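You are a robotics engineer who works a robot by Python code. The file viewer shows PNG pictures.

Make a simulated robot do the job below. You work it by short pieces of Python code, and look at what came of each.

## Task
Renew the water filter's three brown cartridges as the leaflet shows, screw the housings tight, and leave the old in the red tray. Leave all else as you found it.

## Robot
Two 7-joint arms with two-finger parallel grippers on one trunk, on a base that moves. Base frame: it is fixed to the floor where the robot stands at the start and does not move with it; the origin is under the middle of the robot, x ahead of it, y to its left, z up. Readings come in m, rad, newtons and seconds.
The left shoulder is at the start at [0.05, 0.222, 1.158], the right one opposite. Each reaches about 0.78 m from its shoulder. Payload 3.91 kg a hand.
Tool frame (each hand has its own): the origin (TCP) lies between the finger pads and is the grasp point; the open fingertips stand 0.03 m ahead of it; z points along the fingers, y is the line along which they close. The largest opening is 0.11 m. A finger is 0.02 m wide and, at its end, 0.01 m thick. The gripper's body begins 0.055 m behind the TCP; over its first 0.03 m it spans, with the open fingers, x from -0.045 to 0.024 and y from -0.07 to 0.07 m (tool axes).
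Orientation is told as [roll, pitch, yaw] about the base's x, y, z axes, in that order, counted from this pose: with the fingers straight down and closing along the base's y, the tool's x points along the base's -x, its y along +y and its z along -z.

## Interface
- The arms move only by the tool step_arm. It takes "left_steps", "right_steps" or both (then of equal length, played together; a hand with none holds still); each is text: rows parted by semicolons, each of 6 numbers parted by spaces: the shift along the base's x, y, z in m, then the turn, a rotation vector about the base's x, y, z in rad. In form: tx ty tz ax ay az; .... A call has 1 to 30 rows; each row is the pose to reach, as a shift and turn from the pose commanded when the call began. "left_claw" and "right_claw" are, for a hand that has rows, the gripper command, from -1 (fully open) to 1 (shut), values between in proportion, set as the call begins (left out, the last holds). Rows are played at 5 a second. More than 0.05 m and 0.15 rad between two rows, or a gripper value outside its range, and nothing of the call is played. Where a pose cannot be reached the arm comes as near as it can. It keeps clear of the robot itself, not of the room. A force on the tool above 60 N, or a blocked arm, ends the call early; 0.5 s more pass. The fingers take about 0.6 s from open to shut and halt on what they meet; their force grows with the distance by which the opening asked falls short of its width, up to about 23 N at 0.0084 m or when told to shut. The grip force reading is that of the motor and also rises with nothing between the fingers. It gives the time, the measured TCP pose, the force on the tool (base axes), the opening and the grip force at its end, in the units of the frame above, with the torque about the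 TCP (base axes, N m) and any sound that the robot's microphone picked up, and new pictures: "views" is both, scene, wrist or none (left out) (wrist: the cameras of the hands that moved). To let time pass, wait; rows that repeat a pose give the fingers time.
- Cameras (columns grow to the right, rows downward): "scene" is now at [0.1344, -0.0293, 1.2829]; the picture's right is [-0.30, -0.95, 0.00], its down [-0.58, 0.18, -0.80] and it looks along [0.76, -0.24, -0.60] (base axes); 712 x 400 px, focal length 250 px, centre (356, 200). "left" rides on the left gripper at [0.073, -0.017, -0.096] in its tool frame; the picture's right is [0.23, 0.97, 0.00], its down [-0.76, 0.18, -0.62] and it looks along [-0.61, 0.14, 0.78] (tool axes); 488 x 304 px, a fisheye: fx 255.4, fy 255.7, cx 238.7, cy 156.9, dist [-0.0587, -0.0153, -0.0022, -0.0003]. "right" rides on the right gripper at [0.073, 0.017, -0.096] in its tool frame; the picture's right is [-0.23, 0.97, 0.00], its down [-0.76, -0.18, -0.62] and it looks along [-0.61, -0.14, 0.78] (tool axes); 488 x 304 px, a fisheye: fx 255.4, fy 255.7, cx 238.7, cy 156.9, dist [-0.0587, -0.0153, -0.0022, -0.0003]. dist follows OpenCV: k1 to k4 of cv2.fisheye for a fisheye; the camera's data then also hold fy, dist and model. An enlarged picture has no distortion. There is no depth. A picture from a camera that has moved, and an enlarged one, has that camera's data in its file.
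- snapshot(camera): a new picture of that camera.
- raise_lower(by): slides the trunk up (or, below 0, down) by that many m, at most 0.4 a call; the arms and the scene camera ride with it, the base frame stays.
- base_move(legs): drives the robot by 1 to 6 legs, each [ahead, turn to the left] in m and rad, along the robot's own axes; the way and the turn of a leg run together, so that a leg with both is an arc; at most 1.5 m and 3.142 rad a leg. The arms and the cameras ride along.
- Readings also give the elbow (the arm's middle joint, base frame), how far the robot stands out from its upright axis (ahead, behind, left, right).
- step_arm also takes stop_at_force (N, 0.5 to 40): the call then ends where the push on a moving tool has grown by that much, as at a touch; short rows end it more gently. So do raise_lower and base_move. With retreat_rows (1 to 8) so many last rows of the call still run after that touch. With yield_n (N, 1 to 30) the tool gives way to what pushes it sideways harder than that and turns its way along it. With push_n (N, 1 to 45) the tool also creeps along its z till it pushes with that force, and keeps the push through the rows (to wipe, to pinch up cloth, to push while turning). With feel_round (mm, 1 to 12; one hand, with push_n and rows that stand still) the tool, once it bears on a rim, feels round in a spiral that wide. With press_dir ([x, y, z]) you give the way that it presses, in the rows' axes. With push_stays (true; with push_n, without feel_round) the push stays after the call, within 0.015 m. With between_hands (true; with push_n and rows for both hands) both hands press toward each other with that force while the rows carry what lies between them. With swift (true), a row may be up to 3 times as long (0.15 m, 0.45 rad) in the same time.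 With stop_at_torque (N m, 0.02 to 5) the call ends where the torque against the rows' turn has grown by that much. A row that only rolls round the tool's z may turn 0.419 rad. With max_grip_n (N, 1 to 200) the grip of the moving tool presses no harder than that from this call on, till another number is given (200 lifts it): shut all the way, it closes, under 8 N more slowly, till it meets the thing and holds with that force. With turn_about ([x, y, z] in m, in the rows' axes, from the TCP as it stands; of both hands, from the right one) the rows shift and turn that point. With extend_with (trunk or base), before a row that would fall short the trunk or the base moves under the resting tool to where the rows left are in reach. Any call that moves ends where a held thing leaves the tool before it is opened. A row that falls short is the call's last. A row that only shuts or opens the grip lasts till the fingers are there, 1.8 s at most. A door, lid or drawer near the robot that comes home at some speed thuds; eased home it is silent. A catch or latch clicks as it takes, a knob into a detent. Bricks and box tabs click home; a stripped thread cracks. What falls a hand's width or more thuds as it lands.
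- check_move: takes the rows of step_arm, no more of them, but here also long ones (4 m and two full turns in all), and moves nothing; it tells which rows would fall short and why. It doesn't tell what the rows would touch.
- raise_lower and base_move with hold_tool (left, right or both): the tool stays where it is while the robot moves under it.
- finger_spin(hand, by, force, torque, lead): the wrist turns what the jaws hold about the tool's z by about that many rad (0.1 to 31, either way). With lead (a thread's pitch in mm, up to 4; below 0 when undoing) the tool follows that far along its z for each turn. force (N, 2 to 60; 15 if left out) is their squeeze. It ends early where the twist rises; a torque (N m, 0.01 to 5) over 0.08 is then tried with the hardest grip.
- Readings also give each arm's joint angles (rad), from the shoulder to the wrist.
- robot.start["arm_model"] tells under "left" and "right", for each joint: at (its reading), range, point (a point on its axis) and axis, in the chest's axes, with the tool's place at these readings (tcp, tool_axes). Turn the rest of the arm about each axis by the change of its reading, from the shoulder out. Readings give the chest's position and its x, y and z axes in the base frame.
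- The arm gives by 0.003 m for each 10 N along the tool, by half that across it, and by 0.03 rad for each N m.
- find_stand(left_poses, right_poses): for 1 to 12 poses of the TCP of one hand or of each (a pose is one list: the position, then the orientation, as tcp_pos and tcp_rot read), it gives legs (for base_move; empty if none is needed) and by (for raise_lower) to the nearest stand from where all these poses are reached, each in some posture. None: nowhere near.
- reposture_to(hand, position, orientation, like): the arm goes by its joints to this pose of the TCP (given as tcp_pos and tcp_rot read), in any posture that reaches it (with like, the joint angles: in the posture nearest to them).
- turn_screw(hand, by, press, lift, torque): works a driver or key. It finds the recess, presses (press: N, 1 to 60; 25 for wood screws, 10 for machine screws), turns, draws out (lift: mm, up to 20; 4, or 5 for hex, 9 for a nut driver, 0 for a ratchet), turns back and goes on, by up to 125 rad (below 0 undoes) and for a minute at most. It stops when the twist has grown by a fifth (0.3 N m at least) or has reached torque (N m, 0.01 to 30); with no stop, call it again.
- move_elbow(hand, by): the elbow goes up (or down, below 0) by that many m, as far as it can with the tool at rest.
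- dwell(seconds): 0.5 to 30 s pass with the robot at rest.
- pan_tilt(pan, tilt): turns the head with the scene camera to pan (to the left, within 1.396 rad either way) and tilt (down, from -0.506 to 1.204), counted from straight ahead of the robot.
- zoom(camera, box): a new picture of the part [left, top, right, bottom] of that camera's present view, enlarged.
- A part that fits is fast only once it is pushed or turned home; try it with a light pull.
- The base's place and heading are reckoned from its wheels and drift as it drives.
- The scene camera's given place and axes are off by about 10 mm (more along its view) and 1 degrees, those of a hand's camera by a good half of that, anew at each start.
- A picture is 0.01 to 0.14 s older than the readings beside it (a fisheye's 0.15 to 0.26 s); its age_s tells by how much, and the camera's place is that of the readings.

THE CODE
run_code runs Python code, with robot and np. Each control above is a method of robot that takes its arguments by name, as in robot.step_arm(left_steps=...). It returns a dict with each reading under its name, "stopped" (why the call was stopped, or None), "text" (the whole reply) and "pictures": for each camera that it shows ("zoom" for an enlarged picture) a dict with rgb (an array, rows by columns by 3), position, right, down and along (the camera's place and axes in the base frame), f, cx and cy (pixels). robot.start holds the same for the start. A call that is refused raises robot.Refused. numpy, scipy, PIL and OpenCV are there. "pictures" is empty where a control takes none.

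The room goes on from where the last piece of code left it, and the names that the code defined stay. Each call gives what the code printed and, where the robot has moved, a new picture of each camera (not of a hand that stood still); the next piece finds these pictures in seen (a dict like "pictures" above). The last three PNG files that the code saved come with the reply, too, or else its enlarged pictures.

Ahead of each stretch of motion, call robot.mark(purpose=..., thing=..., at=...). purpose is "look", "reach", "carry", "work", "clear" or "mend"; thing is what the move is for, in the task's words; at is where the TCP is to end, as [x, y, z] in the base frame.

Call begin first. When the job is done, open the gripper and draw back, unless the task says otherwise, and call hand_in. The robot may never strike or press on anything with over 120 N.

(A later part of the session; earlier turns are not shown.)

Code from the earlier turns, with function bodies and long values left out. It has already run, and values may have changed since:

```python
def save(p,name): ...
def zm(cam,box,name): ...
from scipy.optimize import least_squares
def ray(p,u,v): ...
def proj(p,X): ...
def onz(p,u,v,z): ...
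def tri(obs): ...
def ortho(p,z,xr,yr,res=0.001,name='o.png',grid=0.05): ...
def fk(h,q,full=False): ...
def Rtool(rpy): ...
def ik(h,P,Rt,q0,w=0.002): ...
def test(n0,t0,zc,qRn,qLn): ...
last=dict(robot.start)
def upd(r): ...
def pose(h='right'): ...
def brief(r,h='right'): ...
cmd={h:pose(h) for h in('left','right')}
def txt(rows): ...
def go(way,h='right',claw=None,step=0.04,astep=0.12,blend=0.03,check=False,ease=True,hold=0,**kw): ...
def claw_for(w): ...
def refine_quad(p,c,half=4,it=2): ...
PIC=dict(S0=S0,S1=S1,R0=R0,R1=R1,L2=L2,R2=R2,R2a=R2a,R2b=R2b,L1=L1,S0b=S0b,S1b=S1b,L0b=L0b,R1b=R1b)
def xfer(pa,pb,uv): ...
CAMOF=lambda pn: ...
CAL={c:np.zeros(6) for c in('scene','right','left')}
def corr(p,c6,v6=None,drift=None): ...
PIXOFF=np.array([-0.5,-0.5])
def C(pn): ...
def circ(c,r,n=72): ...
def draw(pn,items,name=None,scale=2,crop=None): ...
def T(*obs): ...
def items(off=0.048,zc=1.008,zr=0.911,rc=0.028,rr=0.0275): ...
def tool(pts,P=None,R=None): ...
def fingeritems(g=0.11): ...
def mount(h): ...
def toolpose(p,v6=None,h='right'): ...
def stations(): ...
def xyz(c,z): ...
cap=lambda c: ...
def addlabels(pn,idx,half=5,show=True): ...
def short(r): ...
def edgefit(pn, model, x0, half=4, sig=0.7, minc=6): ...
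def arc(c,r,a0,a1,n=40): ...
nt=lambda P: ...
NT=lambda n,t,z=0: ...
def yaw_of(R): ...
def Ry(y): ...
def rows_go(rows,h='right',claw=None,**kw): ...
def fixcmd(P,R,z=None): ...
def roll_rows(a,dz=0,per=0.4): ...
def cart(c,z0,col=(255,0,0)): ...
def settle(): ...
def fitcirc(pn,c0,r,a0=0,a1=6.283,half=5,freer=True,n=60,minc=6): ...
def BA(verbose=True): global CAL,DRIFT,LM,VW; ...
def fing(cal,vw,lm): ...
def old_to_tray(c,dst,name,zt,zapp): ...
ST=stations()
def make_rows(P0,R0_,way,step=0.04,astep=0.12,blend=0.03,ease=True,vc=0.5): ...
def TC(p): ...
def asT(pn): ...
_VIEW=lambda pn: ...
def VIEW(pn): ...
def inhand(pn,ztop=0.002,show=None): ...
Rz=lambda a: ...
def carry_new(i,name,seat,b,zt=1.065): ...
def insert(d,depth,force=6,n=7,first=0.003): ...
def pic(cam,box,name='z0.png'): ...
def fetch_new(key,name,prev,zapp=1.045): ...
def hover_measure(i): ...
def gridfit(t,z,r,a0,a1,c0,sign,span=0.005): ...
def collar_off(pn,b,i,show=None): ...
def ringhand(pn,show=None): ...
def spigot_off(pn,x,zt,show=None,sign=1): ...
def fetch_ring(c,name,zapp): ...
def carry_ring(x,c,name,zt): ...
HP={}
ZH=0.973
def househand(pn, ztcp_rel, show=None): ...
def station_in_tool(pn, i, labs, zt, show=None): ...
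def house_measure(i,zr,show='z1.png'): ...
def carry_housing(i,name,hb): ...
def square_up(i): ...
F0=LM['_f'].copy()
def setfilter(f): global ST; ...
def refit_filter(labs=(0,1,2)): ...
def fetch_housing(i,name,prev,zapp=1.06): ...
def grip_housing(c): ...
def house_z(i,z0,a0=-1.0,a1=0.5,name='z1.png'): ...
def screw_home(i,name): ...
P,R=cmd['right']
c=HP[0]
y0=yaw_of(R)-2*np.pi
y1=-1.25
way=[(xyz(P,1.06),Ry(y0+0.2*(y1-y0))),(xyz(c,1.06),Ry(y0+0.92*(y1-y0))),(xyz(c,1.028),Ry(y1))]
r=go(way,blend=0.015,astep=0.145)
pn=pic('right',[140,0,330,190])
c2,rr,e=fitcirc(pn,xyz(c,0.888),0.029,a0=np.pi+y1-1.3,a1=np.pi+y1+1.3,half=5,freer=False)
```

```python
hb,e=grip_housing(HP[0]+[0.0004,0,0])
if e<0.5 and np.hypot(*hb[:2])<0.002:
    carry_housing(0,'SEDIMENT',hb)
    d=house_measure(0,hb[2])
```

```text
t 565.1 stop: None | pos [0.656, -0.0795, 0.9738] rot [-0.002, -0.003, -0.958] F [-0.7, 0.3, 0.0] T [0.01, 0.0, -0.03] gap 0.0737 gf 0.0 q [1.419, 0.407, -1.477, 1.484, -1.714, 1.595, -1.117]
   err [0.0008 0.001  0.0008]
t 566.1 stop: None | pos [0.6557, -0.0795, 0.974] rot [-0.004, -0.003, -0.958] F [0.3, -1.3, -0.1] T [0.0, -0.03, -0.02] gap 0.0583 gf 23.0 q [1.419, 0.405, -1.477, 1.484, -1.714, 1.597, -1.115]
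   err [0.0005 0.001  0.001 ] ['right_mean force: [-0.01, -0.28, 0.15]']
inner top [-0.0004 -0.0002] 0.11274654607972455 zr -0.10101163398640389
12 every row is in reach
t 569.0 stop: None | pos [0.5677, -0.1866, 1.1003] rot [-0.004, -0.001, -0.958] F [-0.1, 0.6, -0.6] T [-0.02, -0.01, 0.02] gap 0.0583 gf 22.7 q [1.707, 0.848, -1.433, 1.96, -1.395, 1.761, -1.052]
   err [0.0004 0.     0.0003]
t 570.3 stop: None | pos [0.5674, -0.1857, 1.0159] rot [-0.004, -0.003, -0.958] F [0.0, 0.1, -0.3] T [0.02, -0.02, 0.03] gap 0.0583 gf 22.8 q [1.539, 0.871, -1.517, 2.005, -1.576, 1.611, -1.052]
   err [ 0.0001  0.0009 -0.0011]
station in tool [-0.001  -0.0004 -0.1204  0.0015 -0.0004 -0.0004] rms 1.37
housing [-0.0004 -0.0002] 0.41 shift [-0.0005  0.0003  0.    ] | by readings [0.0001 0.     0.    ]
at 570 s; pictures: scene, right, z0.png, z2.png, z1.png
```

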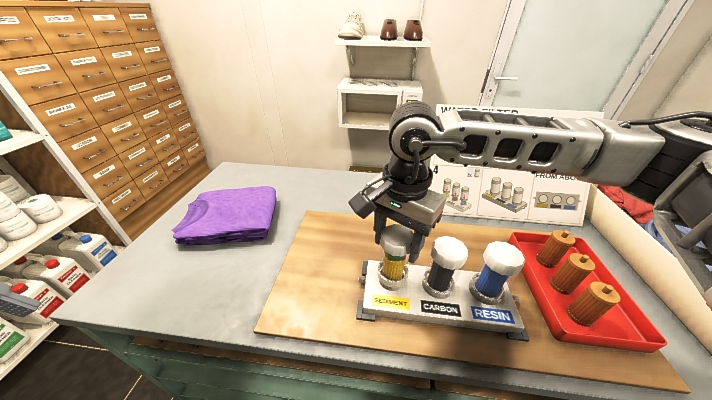

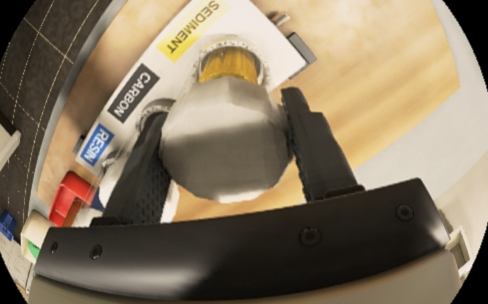

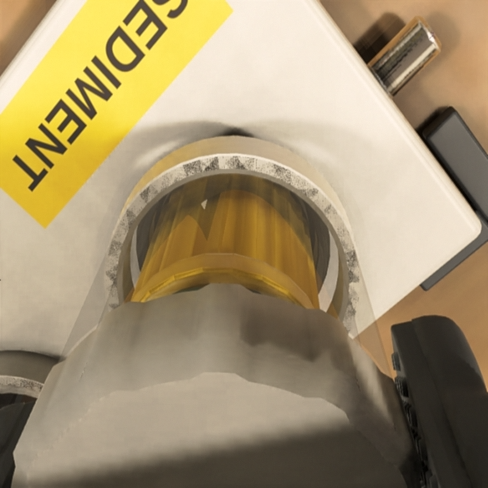

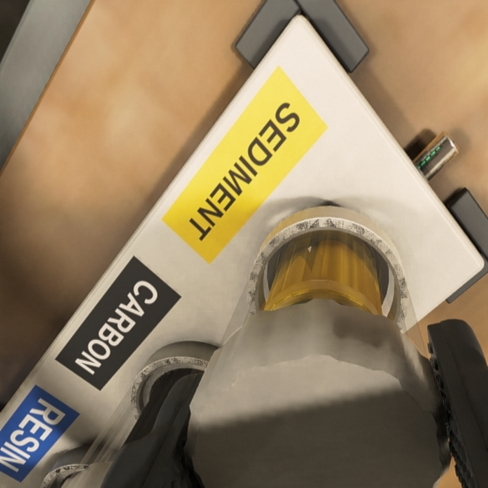

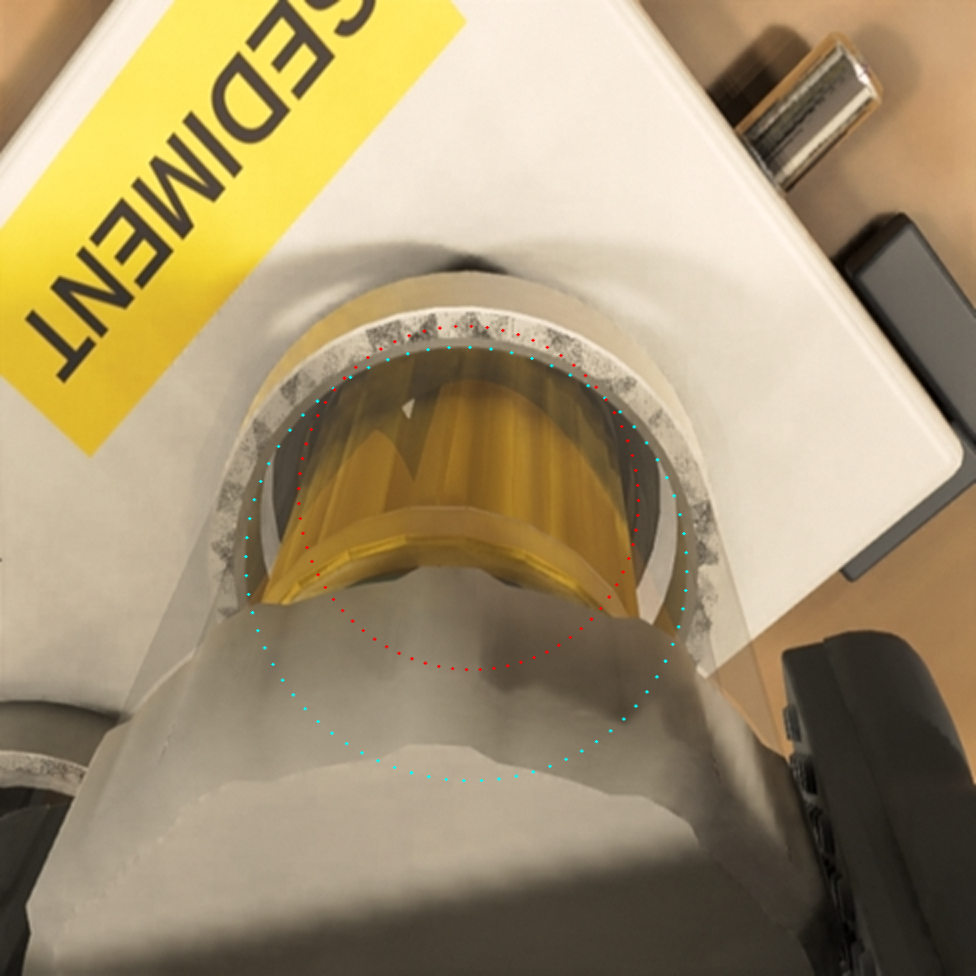

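```python
d=np.array([-0.0003,0.0002,0])
robot.mark(purpose='work',thing='SEDIMENT housing (set on its neck)',at=list(xyz(cmd['right'][0]+d,1.008)))
r=insert(d,0.014,force=4,n=7,first=0.002)
print('bottom z',last['right_tcp_pos'][2]+hb[2])
z=house_z(0,0.9066,a1=1.0,name='z3.png')
if r['stopped'] and abs(z-0.9068)<0.001:
    screw_home(0,'SEDIMENT')
```

```text
time: 572.1
right_tcp_pos: [0.5657, -0.1859, 1.0084]
right_tcp_rot: [0.0, -0.001, -0.958]
right_force: [-0.4, -0.3, -0.5]
right_wrist_torque: [0.05, -0.1, 0.02]
right_finger_gap: 0.0583
right_finger_force: 23.3
right_joint angles: [1.55, 0.876, -1.553, 2.014, -1.585, 1.58, -1.049]
right joints allow a turn about the tool's z of: [4.014, -1.92]
stopped in row 6 (right hand): the force on the tool changed by as much as was asked; the commanded pose now lies on the row's line, as far along as the tool got
bottom z 0.9073883660135961
housing lower edge z [0.9071] 0.12571042733018342
time: 626.3
right_tcp_pos: [0.5659, -0.1857, 0.9984]
right_tcp_rot: [-0.007, -0.011, 2.738]
right_force: [-0.9, -0.3, -0.2]
right_mean force: [-0.14, -0.07, -0.13]
right_wrist_torque: [0.01, 0.01, -0.01]
right_finger_gap: 0.0733
right_finger_force: 0.1
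right_joint angles: [1.112, 0.806, -1.059, 2.007, -1.778, 1.843, 1.492]
fingers rolled: 18.291
strokes: 7
housing lower edge z [0.8976] 0.4271293890857713
t 627.0 stop: None | pos [0.5667, -0.1866, 0.9993] rot [0.0, 0.001, 2.736] F [-0.6, 0.2, 0.2] T [-0.03, -0.03, -0.01] gap 0.0733 gf 0.0 q [1.145, 0.815, -1.1, 2.009, -1.773, 1.826, 1.501]
   err [-0.0002 -0.0002  0.0009]
time: 638.0
right_tcp_pos: [0.5673, -0.1852, 0.9987]
right_tcp_rot: [0.001, -0.001, 3.043]
right_force: [-0.1, 0.4, 0.9]
right_mean force: [-0.08, 0.06, 0.21]
right_wrist_torque: [0.03, -0.03, 0.01]
right_finger_gap: 0.0735
right_finger_force: 0.1
right_joint angles: [1.152, 0.813, -1.108, 2.004, -1.77, 1.822, 1.196]
fingers rolled: 0.541
strokes: 2
stopped: the twist at the wrist rose to the torque asked for
housing lower edge z [0.898] 0.2450329467735364
at 638 s; pictures: scene, right, z2.png, z0.png, z1.png
```

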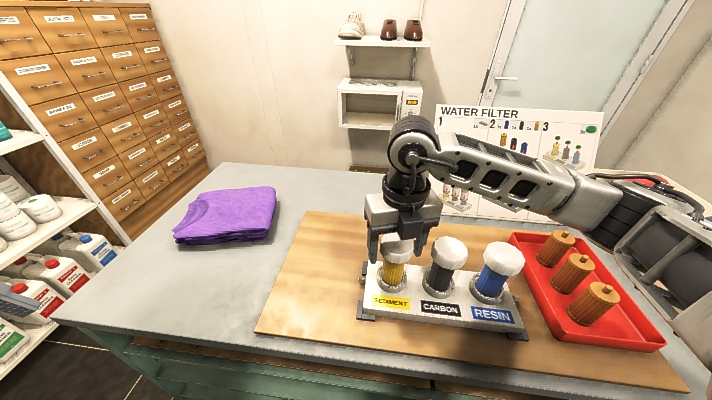

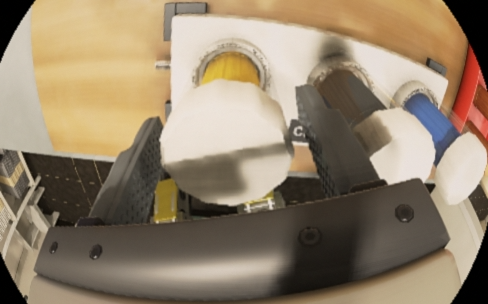

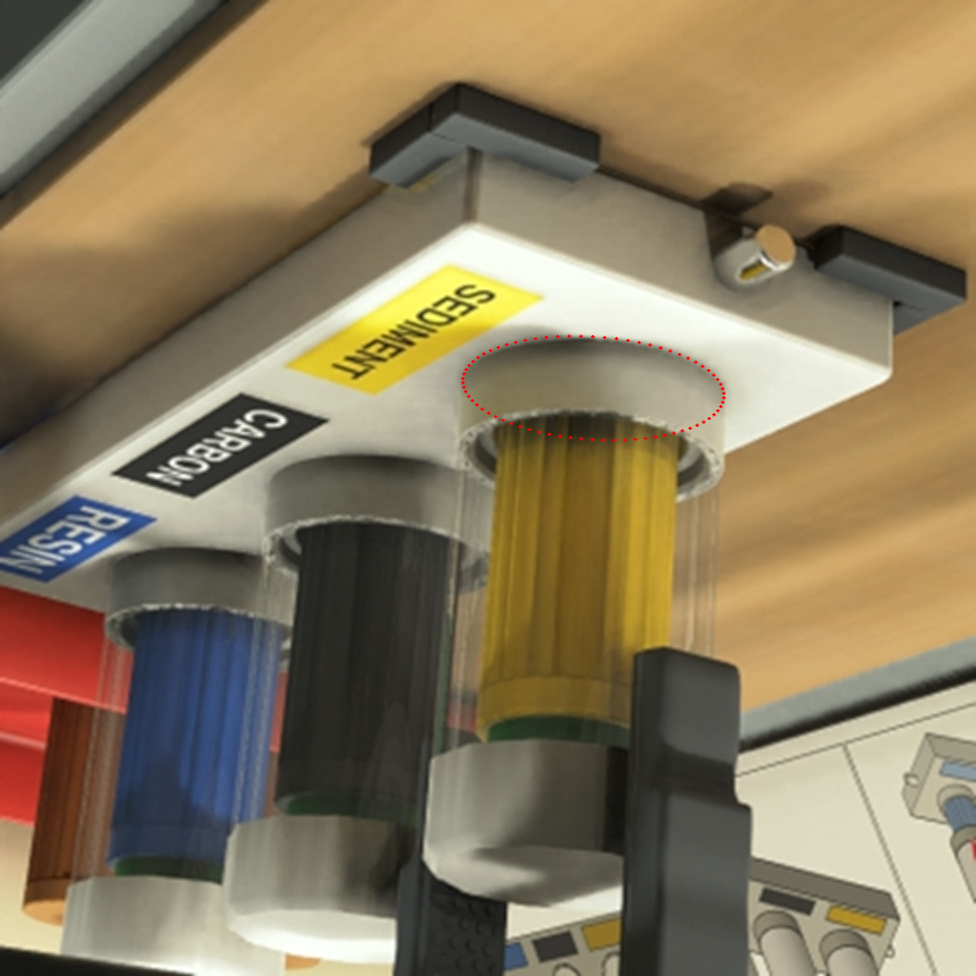

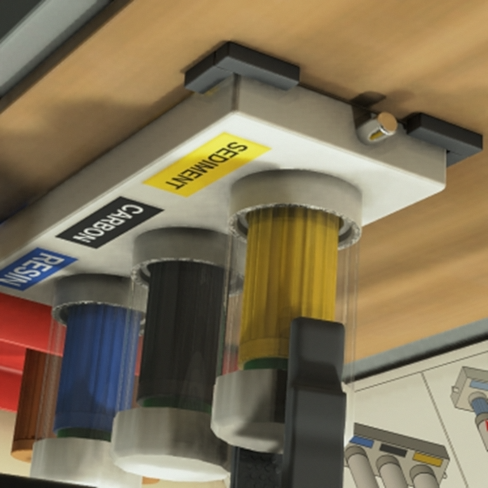

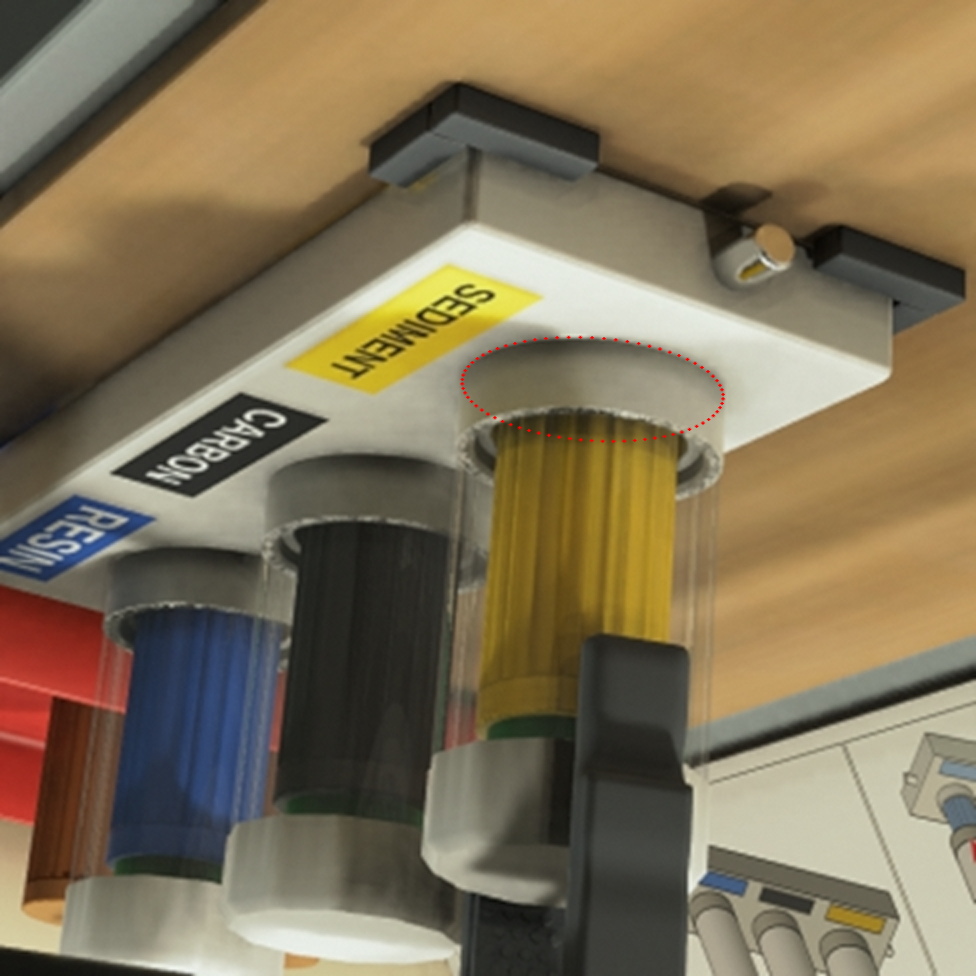

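```python
cmd['right']=pose(); P,R=cmd['right']
end=np.array([0.46,-0.20,1.14])
robot.mark(purpose='clear',thing='water filter',at=list(end))
r=go([(xyz(P,1.065),R)],step=0.035)
way=[(end,R)]
assert 'every row' in go(way,check=True)
r=go(way,claw=-1,hold=1)
pl=pic('left',[212,135,297,220],'z1.png')
pic('scene',[345,215,680,365],'z2.png')
for i in range(3):
    a1=[1.0,0.6,0.5][i]
    out=[]
    for pn,STi in(('L2',None),(pl,ST[i])):
        if STi is None:
            f=F0; n=np.array([np.cos(f[3]),np.sin(f[3]),0]); STi=f[:3]+n*0.048+np.array([-n[1],n[0],0])*(1-i)*0.09
        elif i==0:
            D=[]
            for l in(0,1):
                X=np.array([LM['lab%d%d'%(l,j)] for j in range(4)]); D.append((X,refine_quad(PIC[pl],proj(C(pl),X)+PIXOFF,half=5)))
            VW[VIEW(pl)]=least_squares(lambda v:np.r_[np.concatenate([(proj(corr(PIC[pl],CAL['left'],v),X)+PIXOFF-c).ravel()/0.5 for X,c in D]),v/np.array([.0007]*3+[.0013]*3)],np.zeros(6),x_scale=0.001).x
        aL=np.arctan2(*(C(pn)['position']-STi)[1::-1])
        out.append(edgefit(pn,lambda x:arc(xyz(STi,x[0]),0.0292,aL-0.6,aL+0.5),[0.9855],half=4)[0][0])
    print('cap lower edge z, at the start and now',i,np.round(out,5))
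```

```text
t 639.2 stop: None | pos [0.567, -0.1875, 1.0649] rot [0.001, -0.001, 3.043] F [0.1, 0.7, 0.5] T [0.02, 0.01, 0.01] gap 0.0735 gf 0.0 q [1.47, 0.841, -1.265, 1.988, -1.538, 1.81, 1.237]
   err [-0.0003 -0.0023 -0.0001]
6 every row is in reach
t 640.9 stop: None | pos [0.4586, -0.2013, 1.1388] rot [0.001, -0.001, 3.043] F [0.0, -0.1, 0.0] T [-0.02, 0.0, -0.03] gap 0.1099 gf 0.0 q [1.772, 1.023, -1.243, 2.314, -1.141, 1.857, 1.468]
   err [-0.0014 -0.0013 -0.0012]
cap lower edge z, at the start and now 0 [0.9863 0.9864]
cap lower edge z, at the start and now 1 [0.9863 0.9864]
cap lower edge z, at the start and now 2 [0.9863 0.9863]
at 641 s; pictures: scene, right, z1.png, z2.png
```

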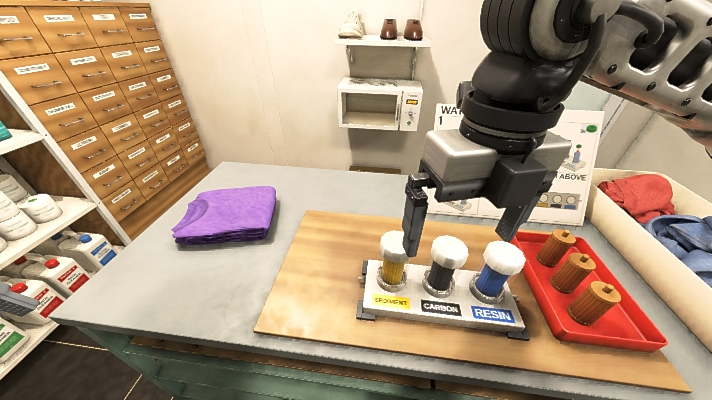

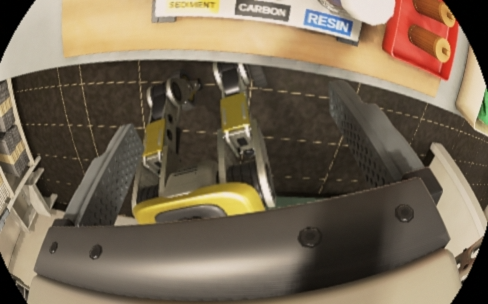

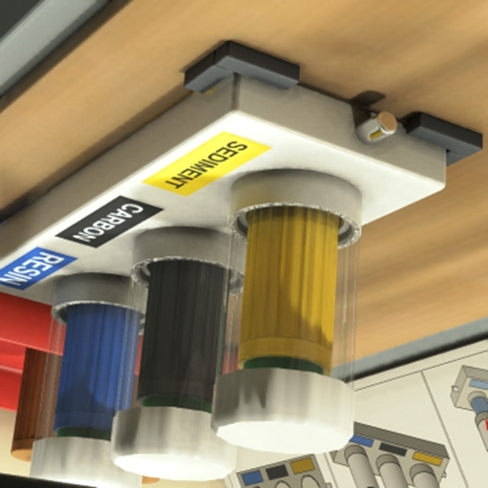

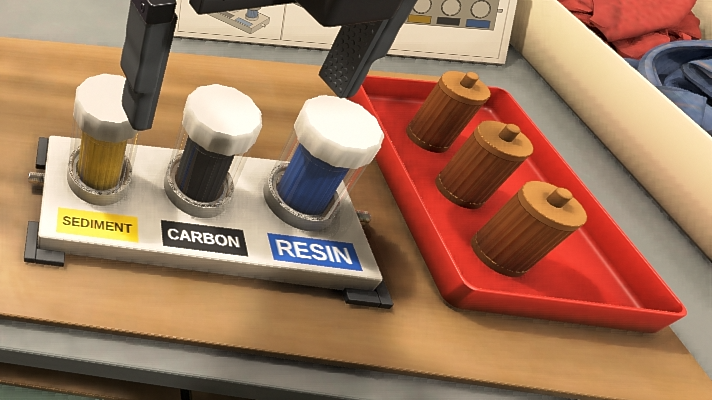

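Request:
hand_in()

```text
Handed in.
```

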